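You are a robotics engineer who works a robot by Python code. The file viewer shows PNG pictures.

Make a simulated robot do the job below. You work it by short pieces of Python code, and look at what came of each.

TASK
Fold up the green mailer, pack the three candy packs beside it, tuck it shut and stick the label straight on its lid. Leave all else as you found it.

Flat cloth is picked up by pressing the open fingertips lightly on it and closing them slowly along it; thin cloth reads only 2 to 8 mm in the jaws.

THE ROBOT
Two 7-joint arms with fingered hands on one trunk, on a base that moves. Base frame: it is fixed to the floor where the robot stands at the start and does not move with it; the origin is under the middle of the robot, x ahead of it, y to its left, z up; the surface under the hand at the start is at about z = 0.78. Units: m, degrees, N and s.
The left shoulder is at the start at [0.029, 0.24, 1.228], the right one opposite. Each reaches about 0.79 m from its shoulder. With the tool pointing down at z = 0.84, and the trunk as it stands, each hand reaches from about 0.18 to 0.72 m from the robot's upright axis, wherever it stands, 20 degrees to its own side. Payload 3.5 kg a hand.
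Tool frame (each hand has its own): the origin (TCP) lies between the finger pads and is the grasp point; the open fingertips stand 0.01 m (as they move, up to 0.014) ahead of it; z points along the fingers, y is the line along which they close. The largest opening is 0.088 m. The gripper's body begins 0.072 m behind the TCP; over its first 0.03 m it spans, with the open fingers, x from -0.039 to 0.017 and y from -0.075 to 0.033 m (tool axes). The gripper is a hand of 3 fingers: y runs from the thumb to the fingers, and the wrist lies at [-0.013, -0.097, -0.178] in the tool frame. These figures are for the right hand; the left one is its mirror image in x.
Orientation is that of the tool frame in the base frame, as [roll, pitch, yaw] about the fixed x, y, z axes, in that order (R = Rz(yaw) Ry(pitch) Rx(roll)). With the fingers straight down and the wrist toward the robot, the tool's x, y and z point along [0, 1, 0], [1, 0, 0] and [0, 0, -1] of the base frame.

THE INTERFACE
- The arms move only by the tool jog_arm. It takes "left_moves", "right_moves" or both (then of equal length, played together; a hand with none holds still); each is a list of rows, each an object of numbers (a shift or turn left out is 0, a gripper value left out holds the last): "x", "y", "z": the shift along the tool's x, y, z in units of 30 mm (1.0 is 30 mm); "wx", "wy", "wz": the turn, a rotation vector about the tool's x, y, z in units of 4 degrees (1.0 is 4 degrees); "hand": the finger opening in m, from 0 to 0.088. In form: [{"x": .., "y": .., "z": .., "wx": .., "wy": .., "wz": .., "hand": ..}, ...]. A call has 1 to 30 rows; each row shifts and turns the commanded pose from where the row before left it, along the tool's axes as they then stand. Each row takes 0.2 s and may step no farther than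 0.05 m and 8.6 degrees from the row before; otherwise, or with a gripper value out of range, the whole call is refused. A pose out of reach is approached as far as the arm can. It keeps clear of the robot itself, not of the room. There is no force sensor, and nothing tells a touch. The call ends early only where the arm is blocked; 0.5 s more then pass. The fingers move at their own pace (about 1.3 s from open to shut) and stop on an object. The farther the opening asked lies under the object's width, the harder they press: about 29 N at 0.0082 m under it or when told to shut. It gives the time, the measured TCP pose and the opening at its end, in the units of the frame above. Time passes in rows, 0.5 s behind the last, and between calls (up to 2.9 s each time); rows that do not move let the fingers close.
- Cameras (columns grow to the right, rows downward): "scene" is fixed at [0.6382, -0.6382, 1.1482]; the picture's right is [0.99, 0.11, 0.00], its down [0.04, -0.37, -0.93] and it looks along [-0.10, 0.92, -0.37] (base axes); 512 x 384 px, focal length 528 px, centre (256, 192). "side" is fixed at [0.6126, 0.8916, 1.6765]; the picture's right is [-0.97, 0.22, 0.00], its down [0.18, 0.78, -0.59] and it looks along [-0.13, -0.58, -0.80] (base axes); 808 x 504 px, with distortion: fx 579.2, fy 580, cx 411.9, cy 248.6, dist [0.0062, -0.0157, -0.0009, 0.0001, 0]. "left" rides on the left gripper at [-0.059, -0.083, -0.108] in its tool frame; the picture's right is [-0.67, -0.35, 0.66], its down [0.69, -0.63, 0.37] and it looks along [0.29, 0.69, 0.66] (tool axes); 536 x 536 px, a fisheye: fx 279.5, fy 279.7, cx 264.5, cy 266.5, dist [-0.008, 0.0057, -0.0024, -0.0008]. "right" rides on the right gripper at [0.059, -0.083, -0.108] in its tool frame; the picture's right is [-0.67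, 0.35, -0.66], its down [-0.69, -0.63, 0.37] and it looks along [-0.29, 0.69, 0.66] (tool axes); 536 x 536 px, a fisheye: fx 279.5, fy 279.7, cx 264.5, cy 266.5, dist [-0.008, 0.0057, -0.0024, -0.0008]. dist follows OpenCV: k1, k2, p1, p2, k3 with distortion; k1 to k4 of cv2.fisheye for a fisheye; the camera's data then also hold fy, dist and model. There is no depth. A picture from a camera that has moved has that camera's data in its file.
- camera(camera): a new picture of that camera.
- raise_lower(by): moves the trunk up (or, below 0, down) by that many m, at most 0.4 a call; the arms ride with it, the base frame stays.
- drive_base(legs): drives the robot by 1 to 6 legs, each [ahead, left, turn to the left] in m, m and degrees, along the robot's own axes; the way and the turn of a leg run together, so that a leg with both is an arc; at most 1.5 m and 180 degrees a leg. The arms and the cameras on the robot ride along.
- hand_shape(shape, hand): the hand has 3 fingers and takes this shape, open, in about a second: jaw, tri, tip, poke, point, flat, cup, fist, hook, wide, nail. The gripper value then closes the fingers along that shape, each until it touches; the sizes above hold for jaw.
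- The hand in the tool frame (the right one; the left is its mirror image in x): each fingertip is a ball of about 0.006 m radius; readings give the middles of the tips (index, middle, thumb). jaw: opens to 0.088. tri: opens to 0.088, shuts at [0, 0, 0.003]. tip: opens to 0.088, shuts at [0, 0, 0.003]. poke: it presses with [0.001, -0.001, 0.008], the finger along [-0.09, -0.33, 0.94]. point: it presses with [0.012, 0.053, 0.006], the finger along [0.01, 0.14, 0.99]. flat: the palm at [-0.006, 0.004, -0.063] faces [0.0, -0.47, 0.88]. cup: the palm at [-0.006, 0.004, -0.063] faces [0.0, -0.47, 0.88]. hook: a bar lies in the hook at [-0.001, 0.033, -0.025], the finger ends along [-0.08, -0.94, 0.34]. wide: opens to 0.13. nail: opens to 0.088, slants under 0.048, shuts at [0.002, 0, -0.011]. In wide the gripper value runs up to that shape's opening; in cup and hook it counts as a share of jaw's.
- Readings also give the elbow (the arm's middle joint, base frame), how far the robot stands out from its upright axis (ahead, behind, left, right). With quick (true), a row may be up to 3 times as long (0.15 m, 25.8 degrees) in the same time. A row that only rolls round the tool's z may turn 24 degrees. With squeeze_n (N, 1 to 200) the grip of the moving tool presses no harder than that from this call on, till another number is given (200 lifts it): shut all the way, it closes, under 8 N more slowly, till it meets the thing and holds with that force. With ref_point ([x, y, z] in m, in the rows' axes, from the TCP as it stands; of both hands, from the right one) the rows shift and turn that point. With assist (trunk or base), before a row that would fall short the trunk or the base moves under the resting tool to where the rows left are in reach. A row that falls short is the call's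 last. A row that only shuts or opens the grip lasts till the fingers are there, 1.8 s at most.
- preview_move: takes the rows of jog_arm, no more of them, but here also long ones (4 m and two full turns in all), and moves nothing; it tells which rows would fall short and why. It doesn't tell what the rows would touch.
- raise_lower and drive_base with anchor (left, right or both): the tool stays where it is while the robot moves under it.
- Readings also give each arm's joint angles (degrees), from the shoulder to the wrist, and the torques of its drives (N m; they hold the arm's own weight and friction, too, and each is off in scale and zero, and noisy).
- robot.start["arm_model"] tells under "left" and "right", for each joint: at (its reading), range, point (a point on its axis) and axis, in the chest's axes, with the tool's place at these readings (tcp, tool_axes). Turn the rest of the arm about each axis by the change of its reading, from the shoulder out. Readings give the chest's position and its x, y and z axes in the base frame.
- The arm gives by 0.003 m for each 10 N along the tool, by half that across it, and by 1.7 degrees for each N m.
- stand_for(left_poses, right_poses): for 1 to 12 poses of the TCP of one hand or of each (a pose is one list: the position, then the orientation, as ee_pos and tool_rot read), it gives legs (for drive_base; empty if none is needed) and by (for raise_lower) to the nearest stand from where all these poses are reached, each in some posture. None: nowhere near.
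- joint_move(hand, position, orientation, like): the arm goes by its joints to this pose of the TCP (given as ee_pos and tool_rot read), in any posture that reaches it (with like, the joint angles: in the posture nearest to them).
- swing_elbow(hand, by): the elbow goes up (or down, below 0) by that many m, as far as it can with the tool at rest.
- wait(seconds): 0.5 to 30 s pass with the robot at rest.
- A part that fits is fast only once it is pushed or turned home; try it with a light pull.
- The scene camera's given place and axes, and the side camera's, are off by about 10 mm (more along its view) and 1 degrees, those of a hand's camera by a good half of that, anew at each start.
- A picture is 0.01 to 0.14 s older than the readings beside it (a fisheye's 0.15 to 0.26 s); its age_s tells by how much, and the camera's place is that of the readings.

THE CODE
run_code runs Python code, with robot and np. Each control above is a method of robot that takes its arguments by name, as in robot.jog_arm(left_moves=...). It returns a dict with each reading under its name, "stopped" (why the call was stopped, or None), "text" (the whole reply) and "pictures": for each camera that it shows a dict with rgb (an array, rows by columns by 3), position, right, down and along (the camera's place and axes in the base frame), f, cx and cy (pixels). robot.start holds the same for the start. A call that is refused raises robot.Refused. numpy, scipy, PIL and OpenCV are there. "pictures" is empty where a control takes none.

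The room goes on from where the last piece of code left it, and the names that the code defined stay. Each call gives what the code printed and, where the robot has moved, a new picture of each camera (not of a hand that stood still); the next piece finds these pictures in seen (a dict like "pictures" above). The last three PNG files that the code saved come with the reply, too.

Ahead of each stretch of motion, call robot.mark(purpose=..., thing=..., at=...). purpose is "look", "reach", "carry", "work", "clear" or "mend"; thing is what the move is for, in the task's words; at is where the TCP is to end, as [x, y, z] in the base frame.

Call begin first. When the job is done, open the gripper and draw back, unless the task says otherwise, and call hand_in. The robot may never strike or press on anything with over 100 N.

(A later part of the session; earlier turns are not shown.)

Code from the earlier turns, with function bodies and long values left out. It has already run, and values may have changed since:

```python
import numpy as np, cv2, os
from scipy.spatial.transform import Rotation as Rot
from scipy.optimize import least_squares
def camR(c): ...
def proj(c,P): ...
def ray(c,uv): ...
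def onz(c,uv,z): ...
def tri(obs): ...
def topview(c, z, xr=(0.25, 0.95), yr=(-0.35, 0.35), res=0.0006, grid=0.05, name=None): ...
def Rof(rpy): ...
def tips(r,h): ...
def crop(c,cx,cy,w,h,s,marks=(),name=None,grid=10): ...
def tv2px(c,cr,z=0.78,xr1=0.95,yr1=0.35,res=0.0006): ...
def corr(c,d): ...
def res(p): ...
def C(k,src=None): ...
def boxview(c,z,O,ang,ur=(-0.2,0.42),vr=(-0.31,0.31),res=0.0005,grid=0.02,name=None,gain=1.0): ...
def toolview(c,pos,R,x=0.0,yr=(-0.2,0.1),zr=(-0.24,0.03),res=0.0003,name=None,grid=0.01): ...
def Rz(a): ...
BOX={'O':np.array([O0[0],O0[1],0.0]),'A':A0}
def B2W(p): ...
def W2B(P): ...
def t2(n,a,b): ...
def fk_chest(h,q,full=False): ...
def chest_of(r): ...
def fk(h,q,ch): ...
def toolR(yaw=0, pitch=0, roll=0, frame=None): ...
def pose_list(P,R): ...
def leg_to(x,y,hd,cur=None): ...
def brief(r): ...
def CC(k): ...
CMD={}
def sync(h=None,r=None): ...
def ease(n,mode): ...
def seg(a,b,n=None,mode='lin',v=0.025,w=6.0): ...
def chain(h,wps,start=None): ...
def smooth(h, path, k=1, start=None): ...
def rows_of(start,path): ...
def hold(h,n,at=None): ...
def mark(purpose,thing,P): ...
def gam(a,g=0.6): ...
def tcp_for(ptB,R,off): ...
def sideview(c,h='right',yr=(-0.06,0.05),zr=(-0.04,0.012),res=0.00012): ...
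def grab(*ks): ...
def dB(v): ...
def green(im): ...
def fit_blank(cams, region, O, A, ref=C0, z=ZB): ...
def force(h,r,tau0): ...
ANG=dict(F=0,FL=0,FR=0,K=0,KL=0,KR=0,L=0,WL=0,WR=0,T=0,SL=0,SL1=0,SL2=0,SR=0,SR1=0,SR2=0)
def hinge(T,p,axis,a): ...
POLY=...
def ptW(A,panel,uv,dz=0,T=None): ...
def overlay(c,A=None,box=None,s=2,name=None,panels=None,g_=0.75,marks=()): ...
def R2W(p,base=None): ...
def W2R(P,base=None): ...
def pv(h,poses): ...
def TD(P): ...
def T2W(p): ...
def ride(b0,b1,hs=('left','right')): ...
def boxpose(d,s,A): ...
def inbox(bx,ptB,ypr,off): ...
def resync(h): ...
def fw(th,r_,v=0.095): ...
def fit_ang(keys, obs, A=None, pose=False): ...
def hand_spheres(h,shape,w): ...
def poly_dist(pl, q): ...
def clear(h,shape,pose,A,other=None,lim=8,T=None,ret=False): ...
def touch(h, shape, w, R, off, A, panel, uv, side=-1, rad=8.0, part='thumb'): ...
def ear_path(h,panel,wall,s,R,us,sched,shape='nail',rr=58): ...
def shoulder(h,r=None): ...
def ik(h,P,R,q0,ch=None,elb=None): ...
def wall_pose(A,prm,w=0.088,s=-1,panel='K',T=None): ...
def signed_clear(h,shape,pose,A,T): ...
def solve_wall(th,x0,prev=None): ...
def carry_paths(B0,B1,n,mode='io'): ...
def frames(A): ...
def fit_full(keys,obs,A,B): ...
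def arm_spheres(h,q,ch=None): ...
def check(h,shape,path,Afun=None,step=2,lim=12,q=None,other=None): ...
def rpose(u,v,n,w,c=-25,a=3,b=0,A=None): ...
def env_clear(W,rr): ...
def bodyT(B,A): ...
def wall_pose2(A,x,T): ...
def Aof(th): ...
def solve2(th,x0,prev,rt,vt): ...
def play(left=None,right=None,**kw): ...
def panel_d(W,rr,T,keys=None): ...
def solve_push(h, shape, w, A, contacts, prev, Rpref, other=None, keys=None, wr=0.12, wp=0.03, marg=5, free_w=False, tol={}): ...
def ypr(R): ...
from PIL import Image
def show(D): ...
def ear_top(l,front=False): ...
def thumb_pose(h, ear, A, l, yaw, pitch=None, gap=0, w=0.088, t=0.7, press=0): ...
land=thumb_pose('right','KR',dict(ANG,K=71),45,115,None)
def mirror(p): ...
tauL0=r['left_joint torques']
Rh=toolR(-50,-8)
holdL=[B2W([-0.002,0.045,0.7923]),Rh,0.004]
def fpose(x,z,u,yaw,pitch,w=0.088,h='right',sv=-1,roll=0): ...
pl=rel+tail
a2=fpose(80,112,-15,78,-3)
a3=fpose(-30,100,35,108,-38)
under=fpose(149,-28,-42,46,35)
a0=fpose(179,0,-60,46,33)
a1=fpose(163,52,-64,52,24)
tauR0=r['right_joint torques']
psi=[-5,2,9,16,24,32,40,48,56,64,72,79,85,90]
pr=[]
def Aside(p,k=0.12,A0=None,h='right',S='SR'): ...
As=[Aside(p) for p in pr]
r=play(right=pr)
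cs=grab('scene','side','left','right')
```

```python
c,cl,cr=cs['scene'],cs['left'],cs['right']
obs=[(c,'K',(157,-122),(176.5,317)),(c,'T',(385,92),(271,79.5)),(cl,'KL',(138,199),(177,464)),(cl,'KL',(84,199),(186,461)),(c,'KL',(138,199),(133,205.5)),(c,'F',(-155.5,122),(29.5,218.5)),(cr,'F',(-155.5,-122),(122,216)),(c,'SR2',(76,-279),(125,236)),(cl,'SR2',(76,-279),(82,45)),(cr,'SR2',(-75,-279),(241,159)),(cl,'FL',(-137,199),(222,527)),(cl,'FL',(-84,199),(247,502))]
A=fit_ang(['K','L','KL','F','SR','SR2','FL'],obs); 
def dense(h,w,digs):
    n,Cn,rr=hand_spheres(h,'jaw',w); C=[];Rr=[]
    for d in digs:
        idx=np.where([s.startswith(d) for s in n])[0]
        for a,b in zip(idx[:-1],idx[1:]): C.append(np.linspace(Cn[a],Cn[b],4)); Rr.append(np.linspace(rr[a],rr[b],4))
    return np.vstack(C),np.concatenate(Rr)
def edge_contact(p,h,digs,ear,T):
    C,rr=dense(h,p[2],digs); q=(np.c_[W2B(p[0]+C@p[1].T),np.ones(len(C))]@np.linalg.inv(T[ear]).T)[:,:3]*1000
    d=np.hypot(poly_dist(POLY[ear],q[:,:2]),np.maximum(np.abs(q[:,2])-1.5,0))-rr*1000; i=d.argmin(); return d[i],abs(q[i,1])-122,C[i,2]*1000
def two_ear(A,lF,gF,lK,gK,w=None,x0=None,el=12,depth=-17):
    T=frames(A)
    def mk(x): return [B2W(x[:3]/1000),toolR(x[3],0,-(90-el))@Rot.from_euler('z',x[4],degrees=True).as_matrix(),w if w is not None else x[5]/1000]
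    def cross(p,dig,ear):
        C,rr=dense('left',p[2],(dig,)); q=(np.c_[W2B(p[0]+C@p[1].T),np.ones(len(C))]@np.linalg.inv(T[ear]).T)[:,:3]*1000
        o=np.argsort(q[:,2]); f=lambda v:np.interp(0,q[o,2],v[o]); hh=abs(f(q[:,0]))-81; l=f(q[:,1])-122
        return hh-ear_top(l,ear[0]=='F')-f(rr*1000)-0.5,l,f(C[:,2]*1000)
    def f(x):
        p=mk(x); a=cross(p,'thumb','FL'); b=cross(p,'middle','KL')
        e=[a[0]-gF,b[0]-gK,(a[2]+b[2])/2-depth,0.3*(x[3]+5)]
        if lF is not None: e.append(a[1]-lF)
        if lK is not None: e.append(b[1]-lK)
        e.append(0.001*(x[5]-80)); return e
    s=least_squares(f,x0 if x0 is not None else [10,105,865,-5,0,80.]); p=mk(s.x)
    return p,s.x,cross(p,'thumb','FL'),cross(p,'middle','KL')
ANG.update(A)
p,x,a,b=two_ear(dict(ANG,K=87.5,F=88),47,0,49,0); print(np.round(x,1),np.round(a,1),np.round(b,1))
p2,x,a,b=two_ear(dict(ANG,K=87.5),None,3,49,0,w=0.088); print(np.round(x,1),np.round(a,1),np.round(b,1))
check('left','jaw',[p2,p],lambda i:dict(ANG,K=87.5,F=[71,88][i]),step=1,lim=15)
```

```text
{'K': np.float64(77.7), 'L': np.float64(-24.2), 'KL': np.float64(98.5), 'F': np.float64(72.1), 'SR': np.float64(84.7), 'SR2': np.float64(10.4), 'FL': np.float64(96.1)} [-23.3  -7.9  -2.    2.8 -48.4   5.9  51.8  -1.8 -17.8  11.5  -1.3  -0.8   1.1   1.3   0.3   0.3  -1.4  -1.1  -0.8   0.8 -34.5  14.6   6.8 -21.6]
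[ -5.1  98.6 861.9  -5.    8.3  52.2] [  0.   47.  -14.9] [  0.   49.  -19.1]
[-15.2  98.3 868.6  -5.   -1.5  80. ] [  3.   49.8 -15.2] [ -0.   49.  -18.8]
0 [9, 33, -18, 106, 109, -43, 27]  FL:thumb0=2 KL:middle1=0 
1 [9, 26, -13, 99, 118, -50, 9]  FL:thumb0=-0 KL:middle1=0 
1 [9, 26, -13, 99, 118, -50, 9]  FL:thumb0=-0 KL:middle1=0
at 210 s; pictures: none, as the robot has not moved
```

```python
ANG.update(K=60,L=0,KL=96,F=71,FL=84,SR=86,SR1=8,SR2=8)
obs=[(c,'K',(157,-122),(176.5,317)),(c,'T',(385,92),(271,79.5)),(cl,'KL',(138,199),(76,448)),(cl,'KL',(84,199),(186,461)),(c,'KL',(138,199),(133,205.5)),(c,'F',(-155.5,122),(29.5,218.5)),(cr,'F',(-155.5,-122),(122,216)),(c,'SR2',(76,-279),(125,236)),(cl,'SR2',(76,-279),(82,45)),(cr,'SR2',(-75,-279),(241,159)),(cl,'FL',(-84,199),(247,502))]
A=fit_ang(['K','L','KL','F','SR','SR2','FL'],obs); ANG.update(A)
ANG['KL']=96; ANG['FL']=84
steps=[(60,71,52,12),(60,71,52,4),(63,71,51.5,0),(68,71,50,0),(73,71,49,0),(78,71,49,0),(83,71,49.5,0)]
TE=[];TA=[];x=None
for K_,F_,lK,gK in steps:
    A=dict(ANG,K=K_,F=F_)
    # thumb hovers clear over the front ear
    def g(tau):
        return 0
    p,x,a,b=two_ear(dict(A,F=71),None,np.interp(K_,[60,73,83],[26,12,6])+gK,lK,gK,w=0.088,x0=x); TE.append(p); TA.append(A); print(K_,np.round(x,1),np.round(a,1),np.round(b,1))
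for K_,F_,lF,lK in ((86,72,50,50),(87.5,76,49,50),(87.5,80,48.5,50),(87.5,84,48.5,50),(87.5,88,49,50)):
    A=dict(ANG,K=K_,F=F_); p,x,a,b=two_ear(A,lF,0,lK,0,x0=x); TE.append(p); TA.append(A); print(K_,F_,np.round(x,1),np.round(a,1),np.round(b,1))
check('left','jaw',TE,lambda i:TA[i],step=1,lim=15,other=('right','jaw',CMD['right']))
```

```text
{'K': np.float64(59.2), 'L': np.float64(0.3), 'KL': np.float64(97.9), 'F': np.float64(71.1), 'SR': np.float64(84.8), 'SR2': np.float64(12.4), 'FL': np.float64(87.2)} [ 0.4 -1.4  0.4 -0.6 -3.1 -1.7  3.   1.8 -0.   0.  -2.2 -0.5 -0.6  0.4  0.3  0.3 -1.4 -1.1 -0.8  0.8  2.6  0.1]
60 [ 31.5 107.9 901.7  -5.  -11.2  80. ] [ 38.  114.2 -25. ] [12. 52. -9.]
60 [ 26.8 107.5 892.9  -5.   -9.1  80. ] [ 30.  105.7 -24.1] [ 4.  52.  -9.9]
63 [ 19.4 107.  885.4  -5.   -5.3  80. ] [ 22.8  94.4 -22.8] [  0.   51.5 -11.2]
68 [ 12.2 106.5 880.1  -5.   -1.3  80. ] [ 17.4  84.1 -21.4] [  0.   50.  -12.6]
73 [  5.  106.1 875.4  -5.    1.5  80. ] [ 12.   74.6 -20.3] [  0.   49.  -13.7]
78 [ -2.4 105.7 873.6  -5.    0.8  80. ] [  9.   66.9 -20. ] [  0.  49. -14.]
83 [-10.1 105.2 871.5  -5.   -0.3  80. ] [  6.   59.1 -19.8] [ -0.   49.5 -14.2]
86 72 [-15.5 104.8 867.4  -5.    1.7  89.2] [ -0.   50.  -18.9] [  0.   50.  -15.1]
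87.5 76 [-13.7 104.7 865.8  -5.    2.5  78.2] [  0.   49.  -19.1] [ -0.   50.  -14.9]
87.5 80 [-10.7 104.7 864.6  -5.    4.3  69.4] [  0.   48.5 -19.1] [ -0.   50.  -14.9]
87.5 84 [ -7.7 104.7 863.2  -5.    6.7  59.9] [  0.   48.5 -19.1] [ -0.   50.  -14.9]
87.5 88 [ -4.5 104.7 861.7  -5.    9.8  49.8] [  0.  49. -19.] [  0.  50. -15.]
0 [21, 44, -26, 104, 105, -38, 49]  KL:middle0=12 
1 [19, 42, -24, 103, 107, -38, 43]  KL:middle0=4 
2 [16, 39, -22, 103, 110, -39, 35]  KL:middle0=0 
3 [14, 36, -20, 102, 113, -41, 27]  KL:middle0=0 
4 [12, 34, -18, 102, 115, -43, 21]  FL:thumb0=9 KL:middle0=1 
5 [11, 35, -19, 103, 114, -42, 22]  FL:thumb0=6 KL:middle0=1 
6 [10, 35, -19, 105, 113, -41, 23]  FL:thumb0=4 KL:middle0=1 
7 [8, 34, -18, 104, 115, -43, 19]  FL:thumb0=0 KL:middle1=1 
8 [9, 33, -18, 103, 116, -43, 17]  FL:thumb0=0 KL:middle1=1 
9 [9, 32, -17, 102, 117, -45, 14]  FL:thumb0=0 KL:middle1=1 
10 [9, 30, -16, 100, 120, -47, 10]  FL:thumb0=1 KL:middle1=1 
11 [9, 28, -14, 98, 122, -50, 5]  FL:thumb0=1 KL:middle1=1 
11 [9, 28, -14, 98, 122, -50, 5]  FL:thumb0=1 KL:middle1=1
at 210 s; pictures: none, as the robot has not moved
```

```python
def one_ear(A,lK,gK,tau,w=0.088):
    T=frames(A); R=toolR(-5,0,-78)@Rot.from_euler('z',tau,degrees=True).as_matrix(); C,rr=dense('left',w,('middle',))
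    def f(x):
        q=(np.c_[W2B(B2W(x/1000)+C@R.T),np.ones(len(C))]@np.linalg.inv(T['KL']).T)[:,:3]*1000
        o=np.argsort(q[:,2]); g=lambda v:np.interp(0,q[o,2],v[o]); l=g(q[:,1])-122
        return [g(q[:,0])-81-ear_top(l)-g(rr*1000)-0.5-gK,l-lK,g(C[:,2]*1000)+15]
    return [B2W(least_squares(f,[10,105,875.]).x/1000),R,w]
st=[(59,52,13),(59,52,4),(62,51.5,0),(67,50,0),(72.5,49,0),(78,49,0)]
TE2=[one_ear(dict(ANG,K=k),l,g,0) for k,l,g in st]+TE[6:]; TE2=[[p[0],p[1],min(p[2],0.088)] for p in TE2]
TA2=[dict(ANG,K=k) for k,l,g in st]+TA[6:]
b0=W2B(TE2[0][0]); print(b0)
def slerpR(Ra,Rb,t): return Ra@Rot.from_rotvec(Rot.from_matrix(Ra.T@Rb).as_rotvec()*t).as_matrix()
Rt=TE2[0][1]
pl=chain('left',[(holdL[0]+[0,0,0.008],Rh,0.004,dict(n=1)),(B2W([0.005,0.05,0.86]),slerpR(Rh,Rt,0.17),0.015,dict(n=3)),(B2W([0.02,0.07,0.915]),slerpR(Rh,Rt,0.55),0.06,dict(n=4)),(B2W(b0+[0.003,-0.004,0.022]),slerpR(Rh,Rt,0.93),0.088,dict(n=4)),(*TE2[0],dict(n=2))])
pl=smooth('left',pl,1)
check('left','jaw',pl+TE2[1:],lambda i:ANG if i<len(pl) else TA2[i-len(pl)+1],step=1,lim=15,other=('right','jaw',CMD['right']))
_=play(left=pl+TE2[1:],preview=True)
```

```text
[0.0313 0.1042 0.8923]
0 [57, 41, -66, 106, 70, -69, 43]  B:middle0=9 table:middle0=12 
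1 [58, 43, -64, 107, 73, -68, 44]   
2 [57, 45, -62, 108, 76, -66, 44]   
3 [57, 48, -59, 109, 80, -63, 44]   
4 [55, 50, -56, 109, 84, -59, 44]   
5 [52, 52, -52, 109, 88, -54, 42]   
6 [48, 53, -49, 109, 92, -49, 41]   
7 [45, 54, -46, 108, 96, -45, 39]   
8 [40, 54, -42, 107, 101, -40, 37]   
9 [35, 53, -39, 106, 106, -37, 33]   
10 [30, 51, -35, 104, 111, -35, 29]   
11 [26, 48, -31, 103, 116, -33, 26]   
12 [23, 45, -29, 101, 118, -33, 23]   
13 [21, 42, -27, 100, 121, -34, 20]  KL:middle0=14 
14 [19, 42, -27, 100, 121, -34, 19]  KL:middle1=5 
15 [18, 41, -27, 100, 121, -34, 18]  KL:middle1=1 
16 [17, 42, -27, 101, 121, -34, 18]  KL:middle1=1 
17 [16, 42, -27, 103, 120, -33, 17]  FL:thumb0=12 KL:middle1=1 
18 [14, 42, -26, 104, 120, -33, 17]  FL:thumb0=8 KL:middle1=1 
19 [13, 42, -26, 105, 120, -33, 17]  FL:thumb0=4 KL:middle0=1 
20 [11, 40, -25, 104, 121, -34, 13]  FL:thumb0=0 KL:middle1=1 
21 [11, 39, -24, 103, 122, -35, 11]  FL:thumb0=0 KL:middle1=1 
22 [11, 38, -23, 102, 124, -37, 8]  FL:thumb0=0 KL:middle1=1 
23 [11, 36, -21, 100, 126, -40, 4]  FL:thumb0=1 KL:middle1=1 
24 [11, 33, -20, 98, 128, -43, 0]  FL:thumb0=1 KL:middle1=1 
24 [11, 33, -20, 98, 128, -43, 0]  FL:thumb0=1 KL:middle1=1 
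31 rows; every row is in reach
left fingertips at the last pose, as now bent (base frame): [[0.354, -0.011, 0.867], [0.355, -0.008, 0.853], [0.336, -0.009, 0.859]]
at 213 s; pictures: scene, side
```

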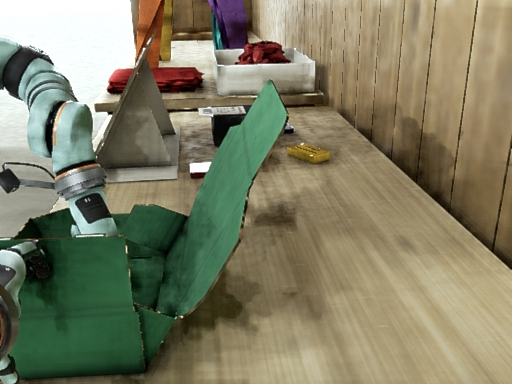

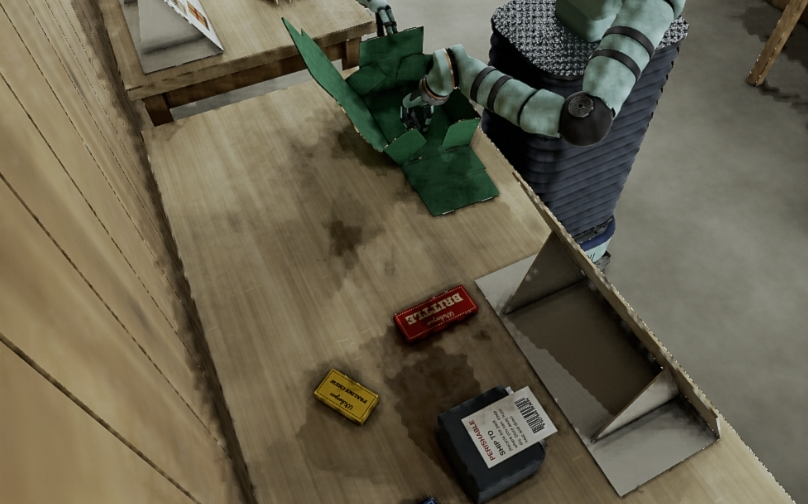

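```python
mark('reach','front and back walls of the green mailer',pl[-1][0])
r=play(left=pl); tauL0=r['left_joint torques']
cs=grab('scene','side','left','right')
overlay(cs['scene'],s=2,name='a.png')
overlay(cs['side'],s=3,name='b.png',box=(280,0,560,240))
overlay(cs['left'],s=2,name='c.png',panels=['SR','SR2','F','FR','KR','K','KL','FL'])
```

```text
t 218.6 stopped None base [-0.0577, -0.2051, 12.7]
  left B [0.0324 0.1045 0.8904] [-177.6, 77.5, 97.2] w 0.0829 jaw q [21.3, 44.5, -29.1, 100.8, 121.5, -31.7, 20.1] elb [-0.3037  0.4223  0.9427]
  right B [-0.011  -0.1678  0.8824] [148.2, 0.1, -169.9] w 0.0793 jaw q [19.5, 39.3, -7.0, 101.6, 131.9, -91.1, -40.4] elb [-0.2688 -0.4298  0.9284]
  err left [ 1.1  0.3 -1.9] [ 0.3  0.5 -0.5] tipsB [[0.081, 0.0977, 0.8939], [0.0821, 0.0994, 0.8793], [-0.018, 0.1078, 0.8903]]
at 221 s; pictures: scene, left, side, a.png, b.png, c.png
```

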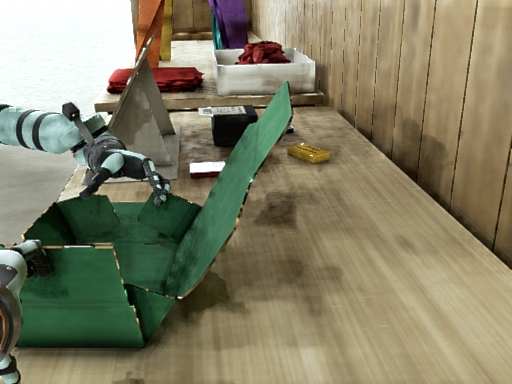

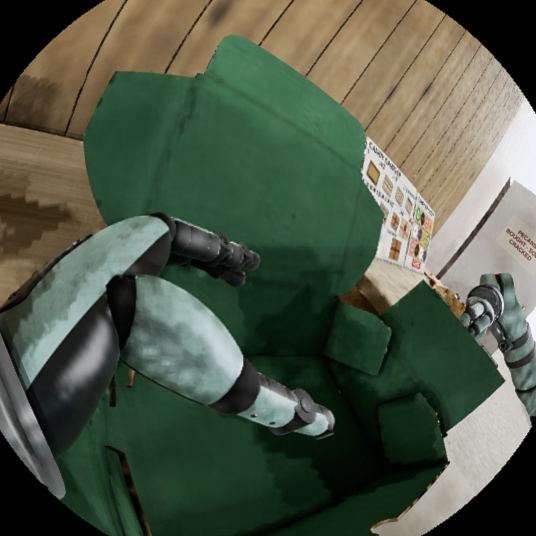

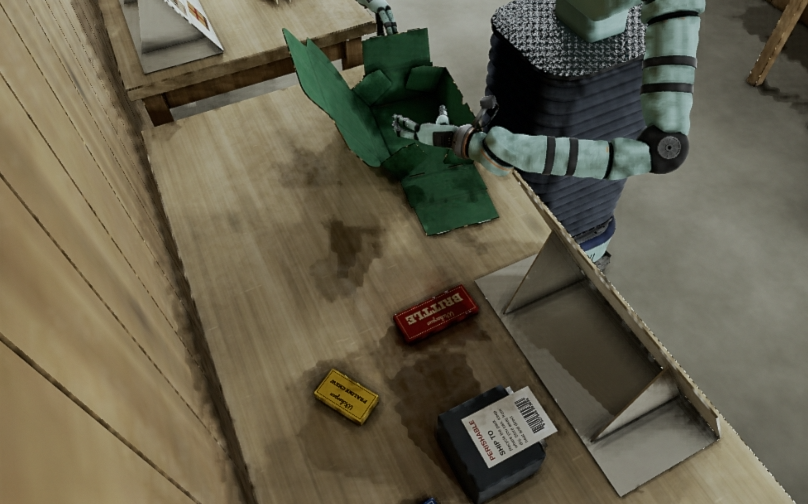

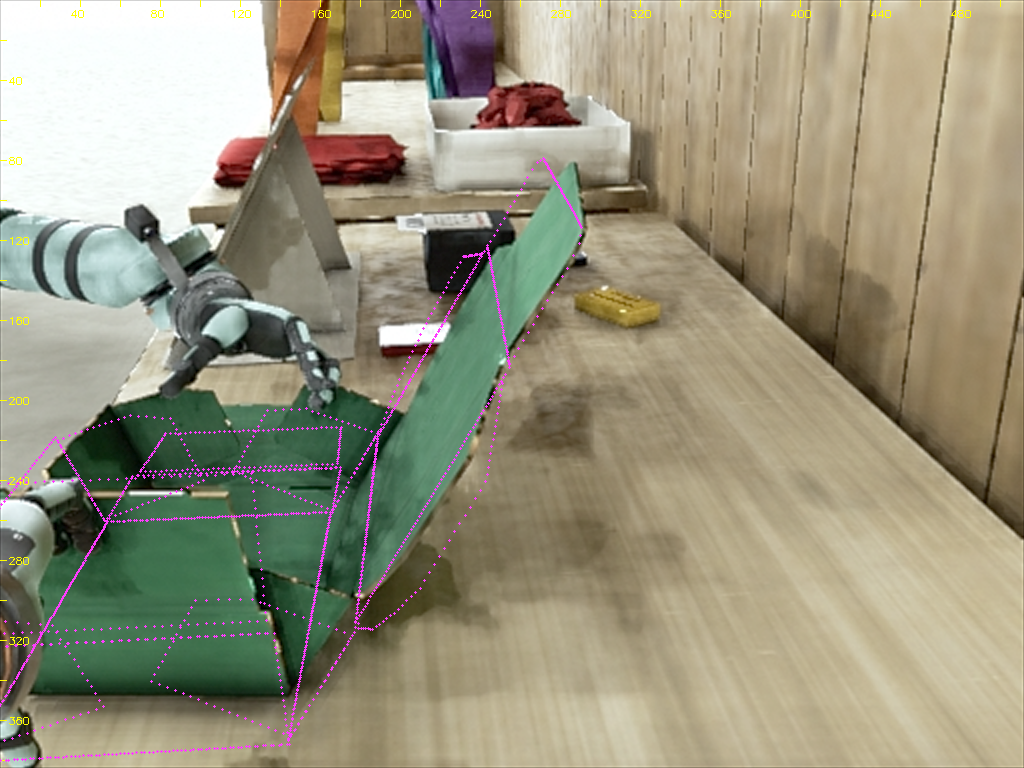

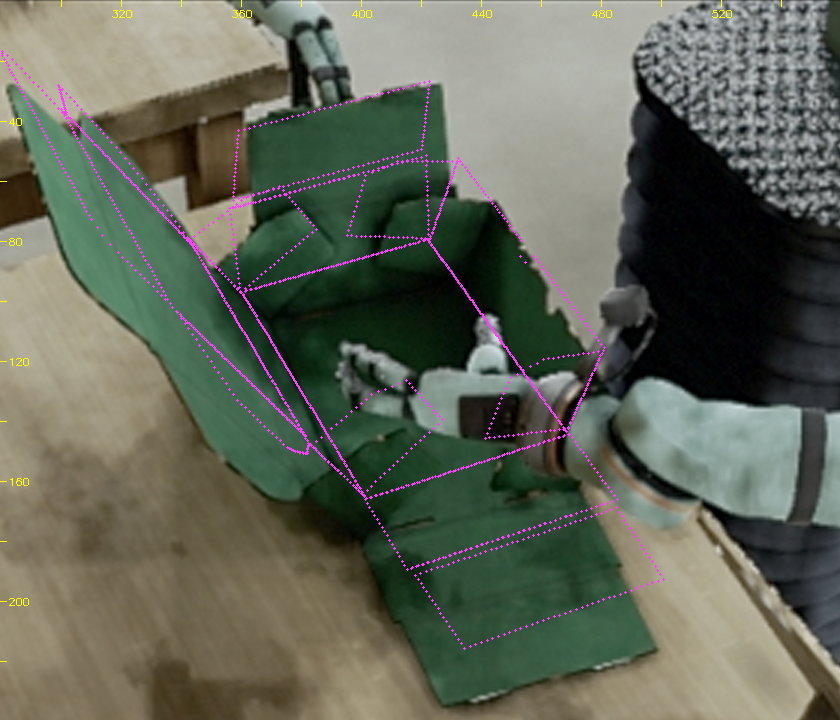

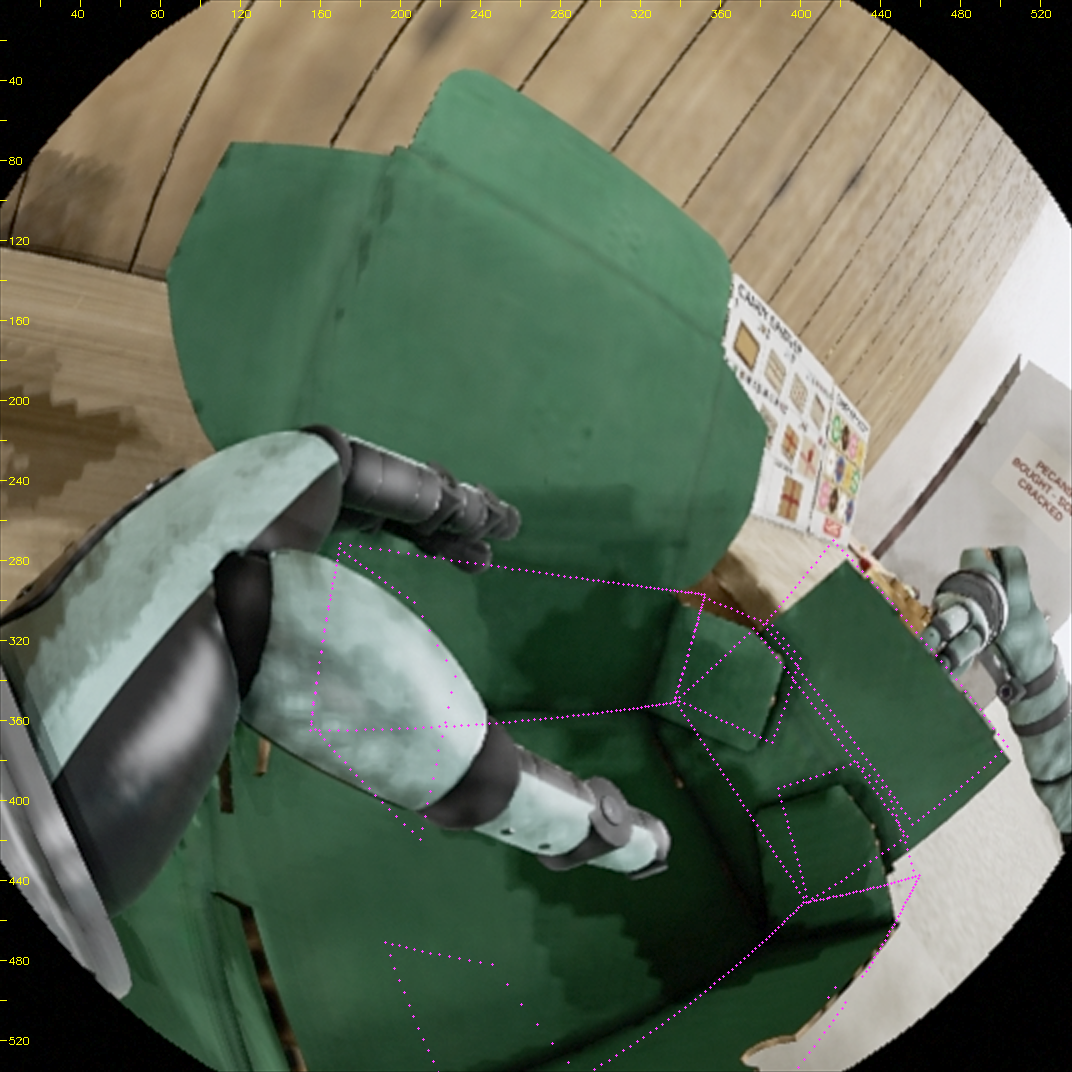

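```python
Image.fromarray(gam(crop(cs['scene'],130,270,260,200,4),0.7)).save('a.png')
Image.fromarray(gam(crop(cs['side'],400,130,240,230,4),0.6)).save('b.png')
Image.fromarray(gam(crop(cs['right'],268,268,536,536,2,grid=20),0.7)).save('c.png')
```

```text
at 221 s; pictures: a.png, b.png, c.png
```

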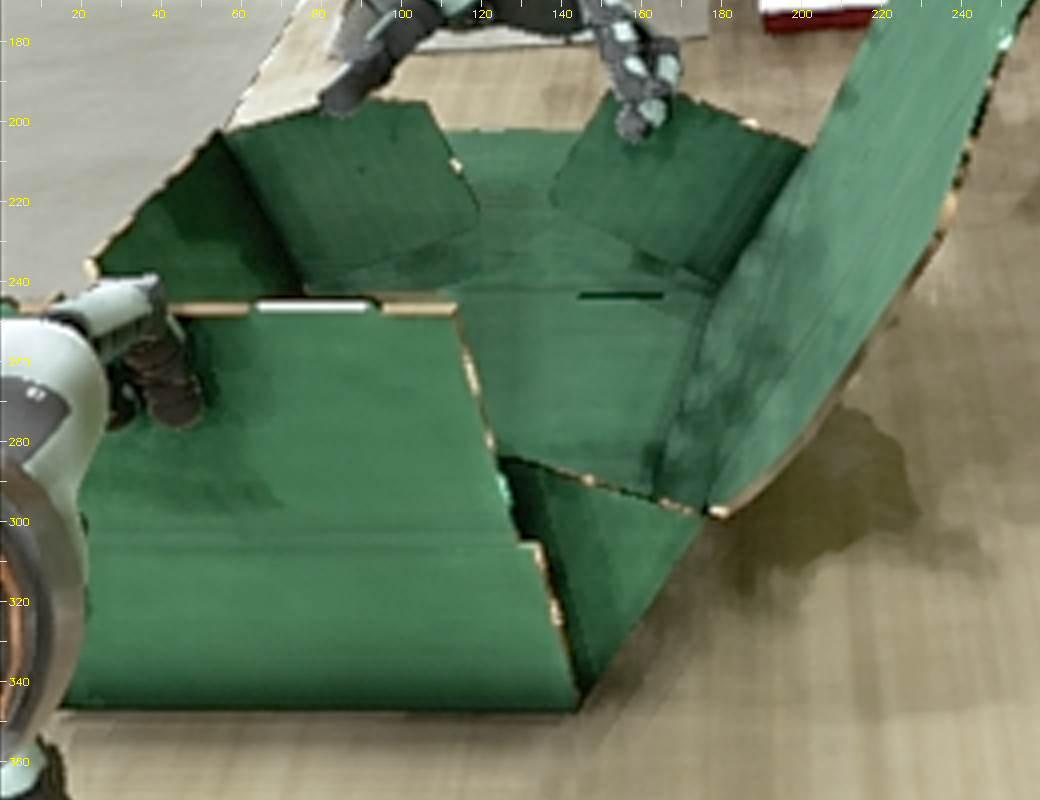

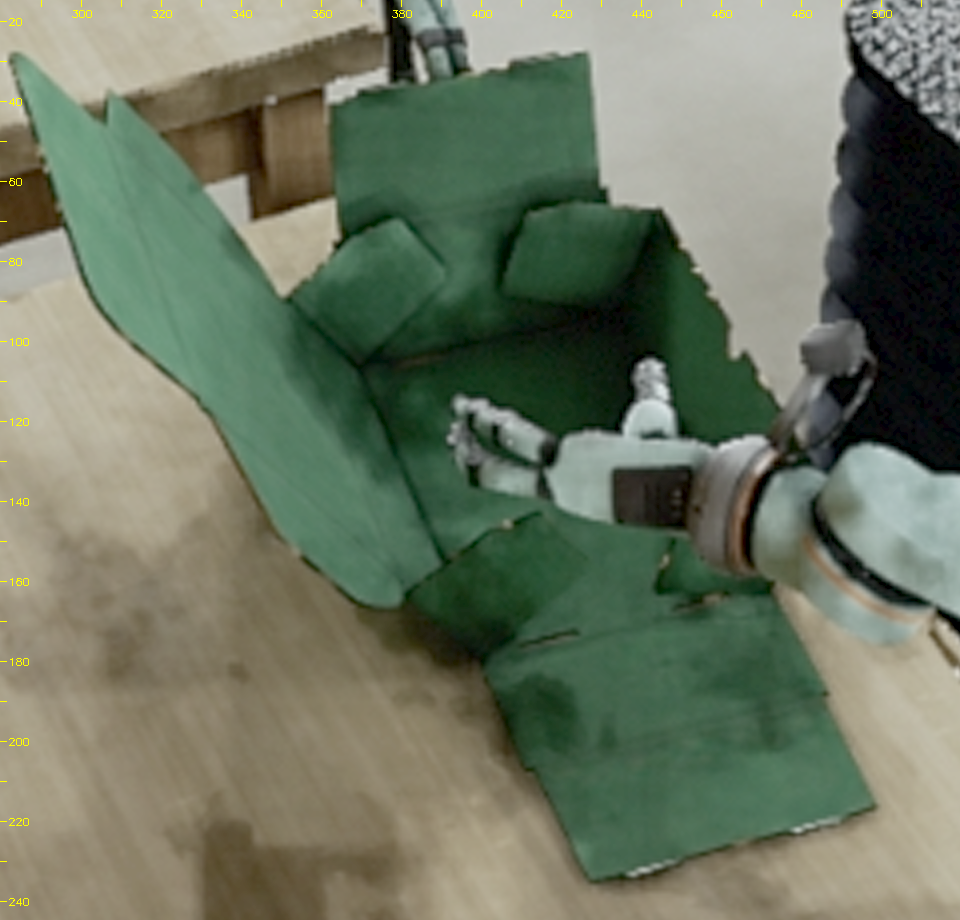

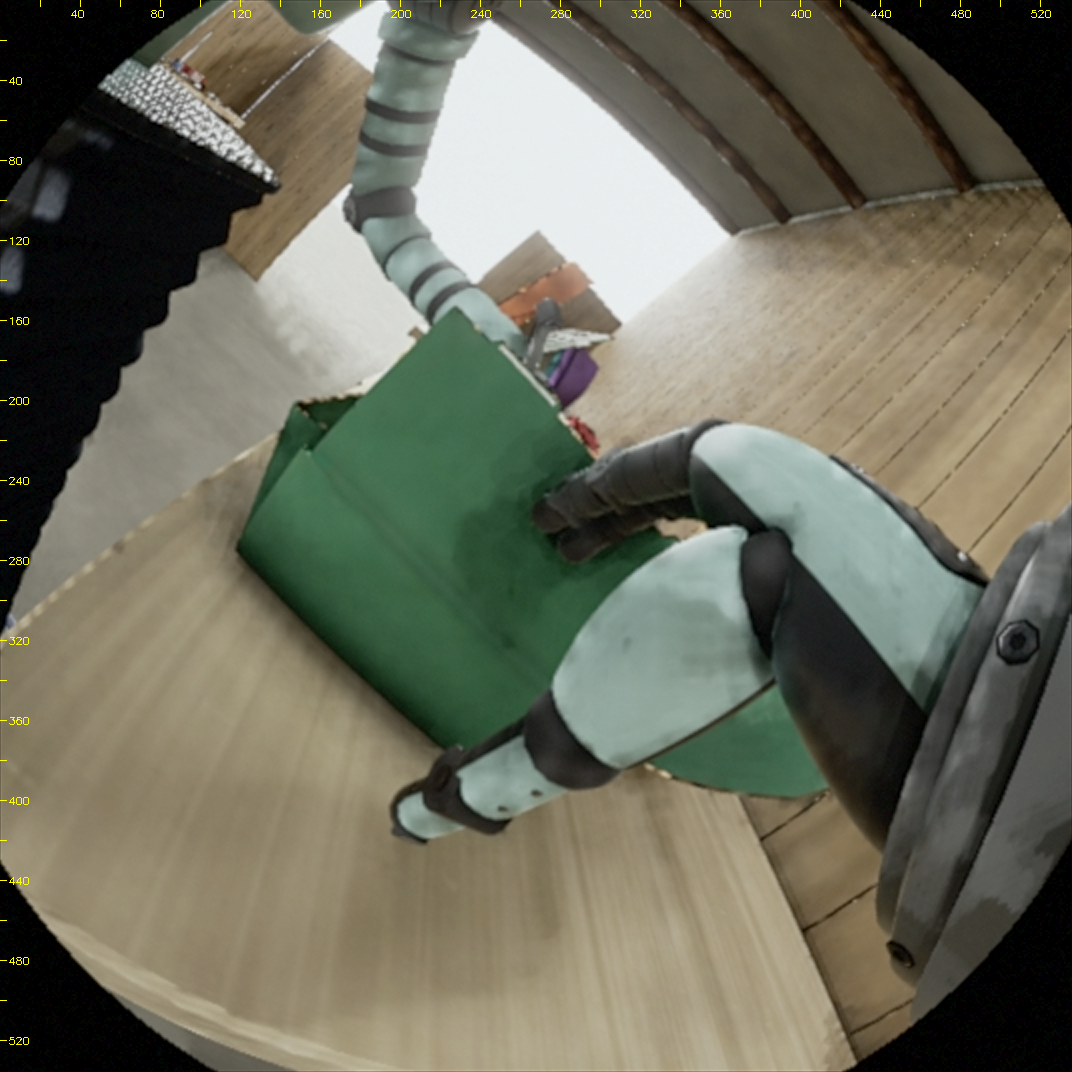

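```python
c,sd,cl,cr=cs['scene'],cs['side'],cs['left'],cs['right']
obs=[(c,'B',(81,-125),(144,347)),(c,'K',(157,-122),(177,298)),(c,'K',(157,122),(201,206.5)),(c,'F',(-155.5,122),(54,202.5)),(c,'FL',(-137,199),(106,195)),(c,'FL',(-84,199),(119.5,221)),(c,'KL',(84,199),(136.5,220)),(c,'SR2',(76,-279),(113.5,246)),(c,'SR',(82,-199),(134.5,306)),(c,'T',(385,92),(288,82)),
(sd,'SL2',(76,279),(427,235)),(sd,'SL2',(-75,279),(498.5,216.5)),(sd,'SR2',(76,-279),(362,41)),(sd,'SR2',(-75,-279),(426.5,28)),(sd,'F',(-155.5,-122),(444.5,67)),(sd,'K',(157,-122),(351,89)),(sd,'KR',(138,-199),(380,70)),(sd,'KR',(84,-199),(390.5,84)),(sd,'FR',(-84,-199),(405,86)),(sd,'KL',(138,199),(414.5,142.5)),(sd,'B',(81,125),(400.5,180)),
(cr,'B',(-81,-125),(118,274)),(cr,'SR',(-82,-199),(152,224)),(cr,'SR2',(-75,-279),(228,153)),(cr,'F',(-155.5,-122),(148,200)),
(cl,'SR2',(76,-279),(423,279)),(cl,'SR2',(-75,-279),(504,380)),(cl,'KR',(84,-199),(376,375)),(cl,'FR',(-84,-199),(379,403)),(cl,'F',(-155.5,-122),(448,461)),(cl,'WL',(286,180),(115,71)),(cl,'FL',(-84,199),(108,447)),(cl,'FL',(-137,199),(126,453))]
A0=dict(ANG,SR=65,pv=0.125,pu=0.081); B0={'O':BOX['O']+dB([0.01,0.04,0]) if False else B2W([0.01,0.04,0]),'A':5.0}
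A,Bn=fit_full(['K','L','KL','KR','F','FL','FR','SR','SR2','br','bp','SL'],obs,A0,B0)
print(W2B(Bn['O']))
```

```text
{'K': 57.742, 'L': -0.275, 'KL': 94.033, 'KR': 80.282, 'F': 71.15, 'FL': 86.583, 'FR': 79.569, 'SR': 72.133, 'SR2': -3.566, 'br': 0.153, 'bp': 0.391, 'SL': -0.49} [ 0.3432 -0.1434  0.    ] 4.2 [-0.9  1.  -0.6 -0.3  3.3 -0.4  0.  -1.6  0.2  0.7  1.4  4.9 -0.8 -0.5  0.7  0.8 -1.4  0.2  1.5 -1.5 -0.8  0.2 -0.7 -0.4 -1.5 -0.8 -0.5 -0.9 -0.2
 -1.3 -2.  -0.7 -1.3 -1.   1.3 -0.7 -1.4  0.1 -0.4  0.  -0.4  0.6  0.1  0.5  0.8  0.5  1.1  1.3 -0.5  1.1 -0.8 -0.5  1.4  0.1 -0.   2.6 -0.1  3.
  1.9  0.9 -1.1 -1.2  0.5 -0.8 -0.8  2.1]
[0.0077 0.0471 0.    ]
at 221 s; pictures: none, as the robot has not moved
```

```python
BOX.update(Bn); ANG.update(A); ANG.update(br=0,bp=0,SL=0,pv=0,SR1=2.5,SR2=2.5)
st=[(57.7,52,12),(57.7,52,4),(61,51.5,0),(66,50,0),(72,49,0),(78,49,0)]
TE2=[one_ear(dict(ANG,K=k),l,g,0) for k,l,g in st]; TA2=[dict(ANG,K=k) for k,l,g in st]; x=None
p,x,a,b=two_ear(dict(ANG,K=83),None,5,49.5,0,w=0.088); TE2.append(p); TA2.append(dict(ANG,K=83))
for K_,F_,lF,lK in ((86.5,72,50.5,50),(87.5,76,49,50),(87.5,80,48.5,50),(87.5,84.5,48.5,50),(87.5,89,48.5,50)):
    A_=dict(ANG,K=K_,F=F_); p,x,a,b=two_ear(A_,lF,0,lK,0,x0=x); p[2]=min(p[2],0.088); TE2.append(p); TA2.append(A_); print(K_,F_,np.round(x,1),np.round(a,1),np.round(b,1))
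pl=chain('left',[(B2W(W2B(TE2[0][0])+[0,-0.012,0.005]),slerpR(CMD['left'][1],TE2[0][1],0.8),0.088,dict(n=2))])
check('left','jaw',pl+TE2,lambda i:ANG if i<len(pl) else TA2[i-len(pl)],step=1,lim=15,other=('right','jaw',CMD['right']))
```

```text
86.5 72 [-15.1 104.4 867.5  -5.    1.   86.1] [ -0.   50.5 -17.1] [  0.   50.  -16.9]
87.5 76 [-13.3 104.4 865.9  -5.    2.1  76.6] [  0.   49.  -17.2] [ -0.   50.  -16.8]
87.5 80 [-10.5 104.4 864.7  -5.    3.9  67.7] [  0.   48.5 -17.2] [ -0.   50.  -16.8]
87.5 84.5 [ -7.2 104.4 863.2  -5.    6.6  56.8] [  0.   48.5 -17.2] [ -0.   50.  -16.8]
87.5 89 [ -4.1 104.4 861.3  -5.   10.1  46.2] [  0.   48.5 -17.1] [  0.   50.  -16.9]
0 [22, 43, -26, 96, 128, -39, 17]   
1 [24, 43, -24, 91, 134, -47, 16]   
2 [24, 43, -23, 88, 137, -51, 14]  KL:middle0=12 
3 [24, 43, -23, 88, 137, -51, 13]  KL:middle1=5 
4 [22, 43, -23, 89, 137, -51, 12]  KL:middle1=1 
5 [21, 43, -22, 90, 137, -51, 12]  FL:thumb0=14 KL:middle1=1 
6 [19, 44, -22, 92, 137, -50, 12]  FL:thumb0=11 KL:middle1=1 
7 [18, 44, -22, 93, 137, -50, 11]  FL:thumb0=7 KL:middle1=1 
8 [16, 44, -22, 95, 137, -49, 11]  FL:thumb0=3 KL:middle1=1 
9 [15, 43, -21, 94, 137, -50, 9]  FL:thumb0=0 KL:middle1=1 
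10 [15, 42, -20, 93, 138, -51, 8]  FL:thumb0=0 KL:middle1=0 
11 [16, 41, -19, 92, 139, -53, 5]  FL:thumb0=0 KL:middle1=0 
12 [16, 39, -18, 90, 140, -56, 2]  FL:thumb0=0 KL:middle1=0 
13 [16, 37, -17, 87, 142, -59, -2]  FL:thumb0=0 KL:middle1=0 
13 [16, 37, -17, 87, 142, -59, -2]  FL:thumb0=0 KL:middle1=0
at 221 s; pictures: none, as the robot has not moved
```

```python
mark('mend','back wall of the green mailer',TE2[0][0])
r=play(left=pl+TE2[:1],quiet=True)
mark('work','back wall of the green mailer',TE2[6][0])
r=play(left=TE2[1:7])
print(force('left',r,tauL0))
ANG['K']=83
cs=grab('scene','side','left','right')
overlay(cs['scene'],s=3,box=(0,40,330,384),name='a.png')
overlay(cs['side'],s=3,name='b.png',box=(280,0,560,250))
overlay(cs['left'],s=2,name='c.png',panels=['SR','SR2','F','FR','KR','K','KL','FL'])
```

```text
t 224.4 stopped None base [-0.0577, -0.2051, 12.7]
  left B [-0.0097  0.1049  0.8689] [-178.9, 77.9, 90.5] w 0.0827 jaw q [15.9, 43.7, -21.0, 94.5, 136.2, -49.9, 11.2] elb [-0.3727  0.3406  0.9334]
  right B [ 0.0027 -0.2158  0.8825] [148.2, 0.1, -169.9] w 0.0798 jaw q [19.5, 39.3, -7.1, 101.5, 132.0, -91.1, -40.5] elb [-0.2296 -0.5024  0.9288]
  err left [ 0.4  0.3 -2.3] [-0.1  0.1  0.1] tipsB [[0.0389, 0.0984, 0.8727], [0.0407, 0.0994, 0.8604], [-0.0601, 0.1079, 0.8685]]
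[ 2.1339 -3.0413  1.2009]
at 227 s; pictures: scene, left, side, a.png, b.png, c.png
```

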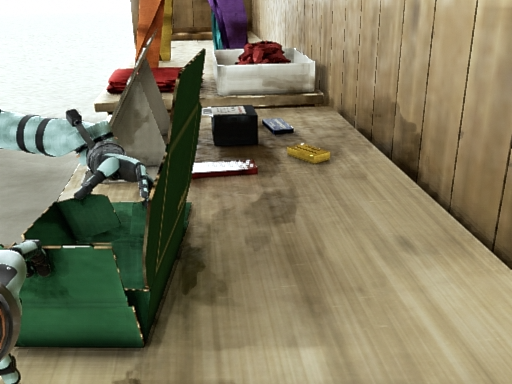

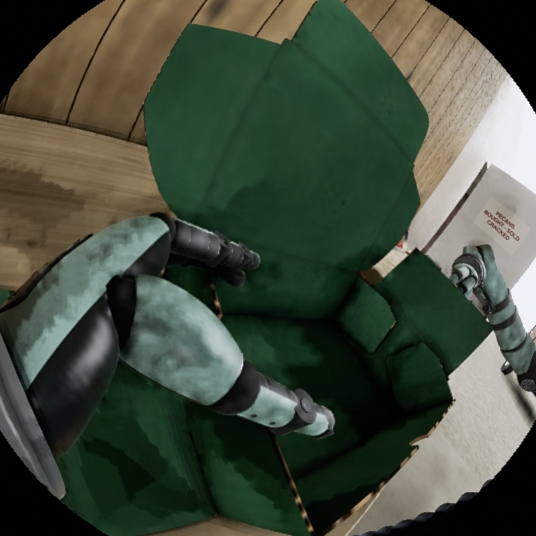

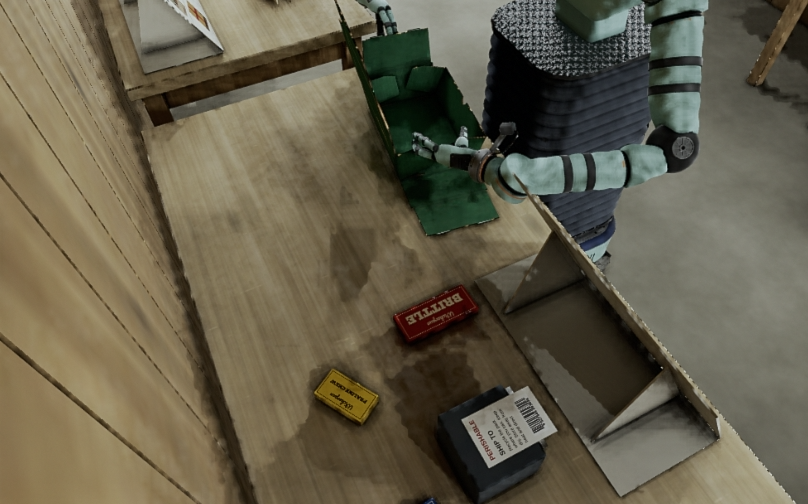

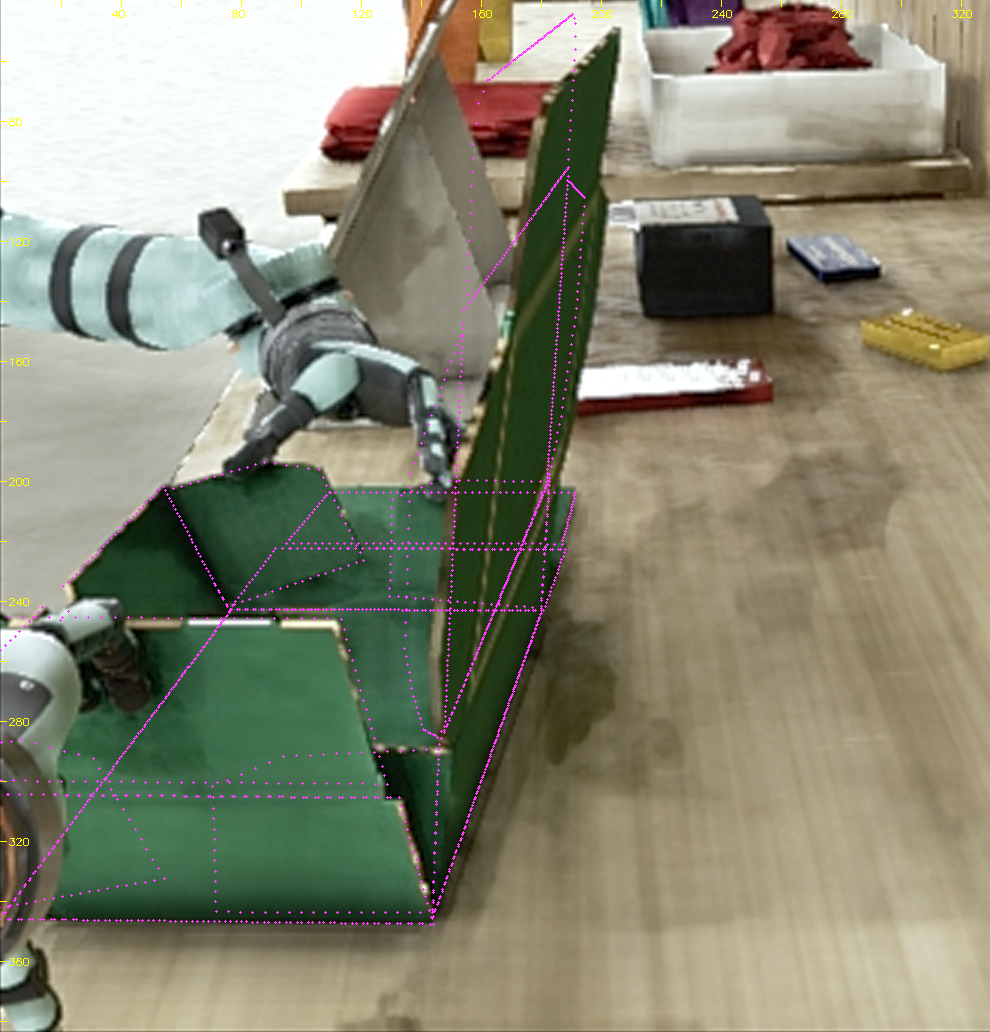

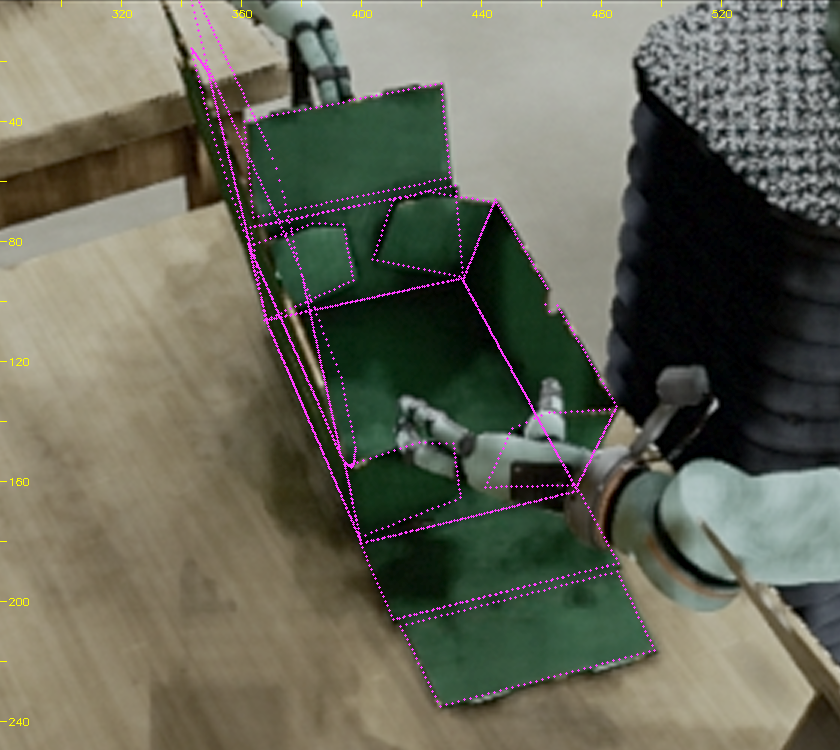

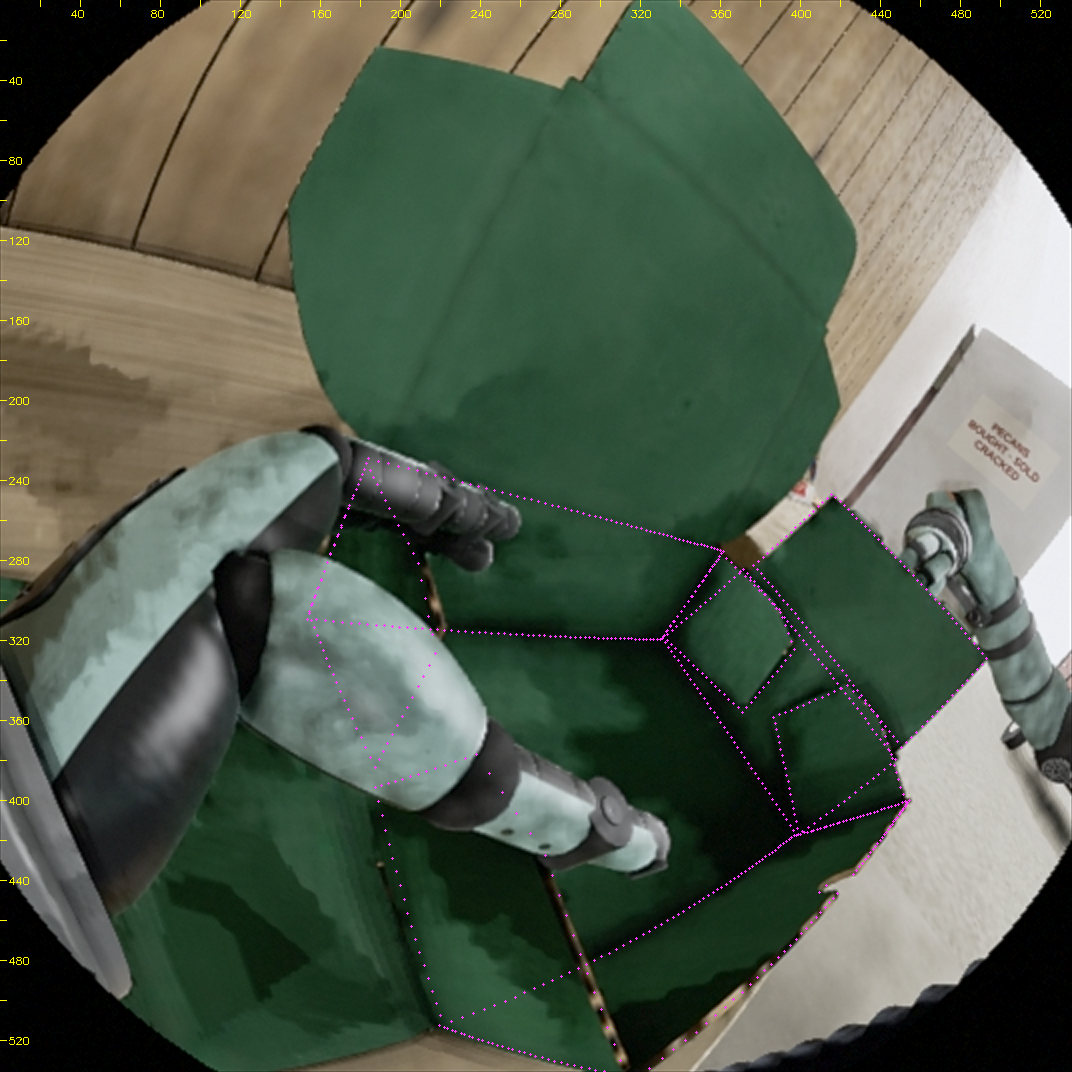

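```python
mark('work','front wall of the green mailer',TE2[-1][0])
r=play(left=TE2[7:])
print(force('left',r,tauL0))
ANG.update(K=86,F=88,L=-3,FR=89,KR=89)
cs=grab('scene','side','left','right')
overlay(cs['scene'],s=3,box=(0,40,330,384),name='a.png')
overlay(cs['right'],s=2,name='b.png',panels=['SR','SR2','F','K'])
overlay(cs['left'],s=2,name='c.png',panels=['SR','SR2','F','FR','KR','K','KL','FL'])
```

```text
t 228.9 stopped None base [-0.0576, -0.2051, 12.7]
  left B [-0.0052  0.105   0.8603] [141.6, 74.4, 49.7] w 0.0491 jaw q [16.1, 36.7, -16.5, 87.5, 141.7, -59.1, -1.4] elb [-0.3644  0.3123  0.9124]
  right B [ 0.0027 -0.2159  0.8821] [148.2, 0.1, -169.9] w 0.08 jaw q [19.4, 39.3, -7.0, 101.6, 132.0, -91.1, -40.5] elb [-0.2296 -0.5024  0.9288]
  err left [-1.1  0.5 -1. ] [ 0.1  0.1 -0.3] tipsB [[0.0236, 0.0967, 0.8689], [0.0265, 0.0989, 0.8558], [-0.034, 0.1048, 0.8569]]
[0.9328 1.3914 2.4123]
at 231 s; pictures: scene, left, side, a.png, b.png, c.png
```

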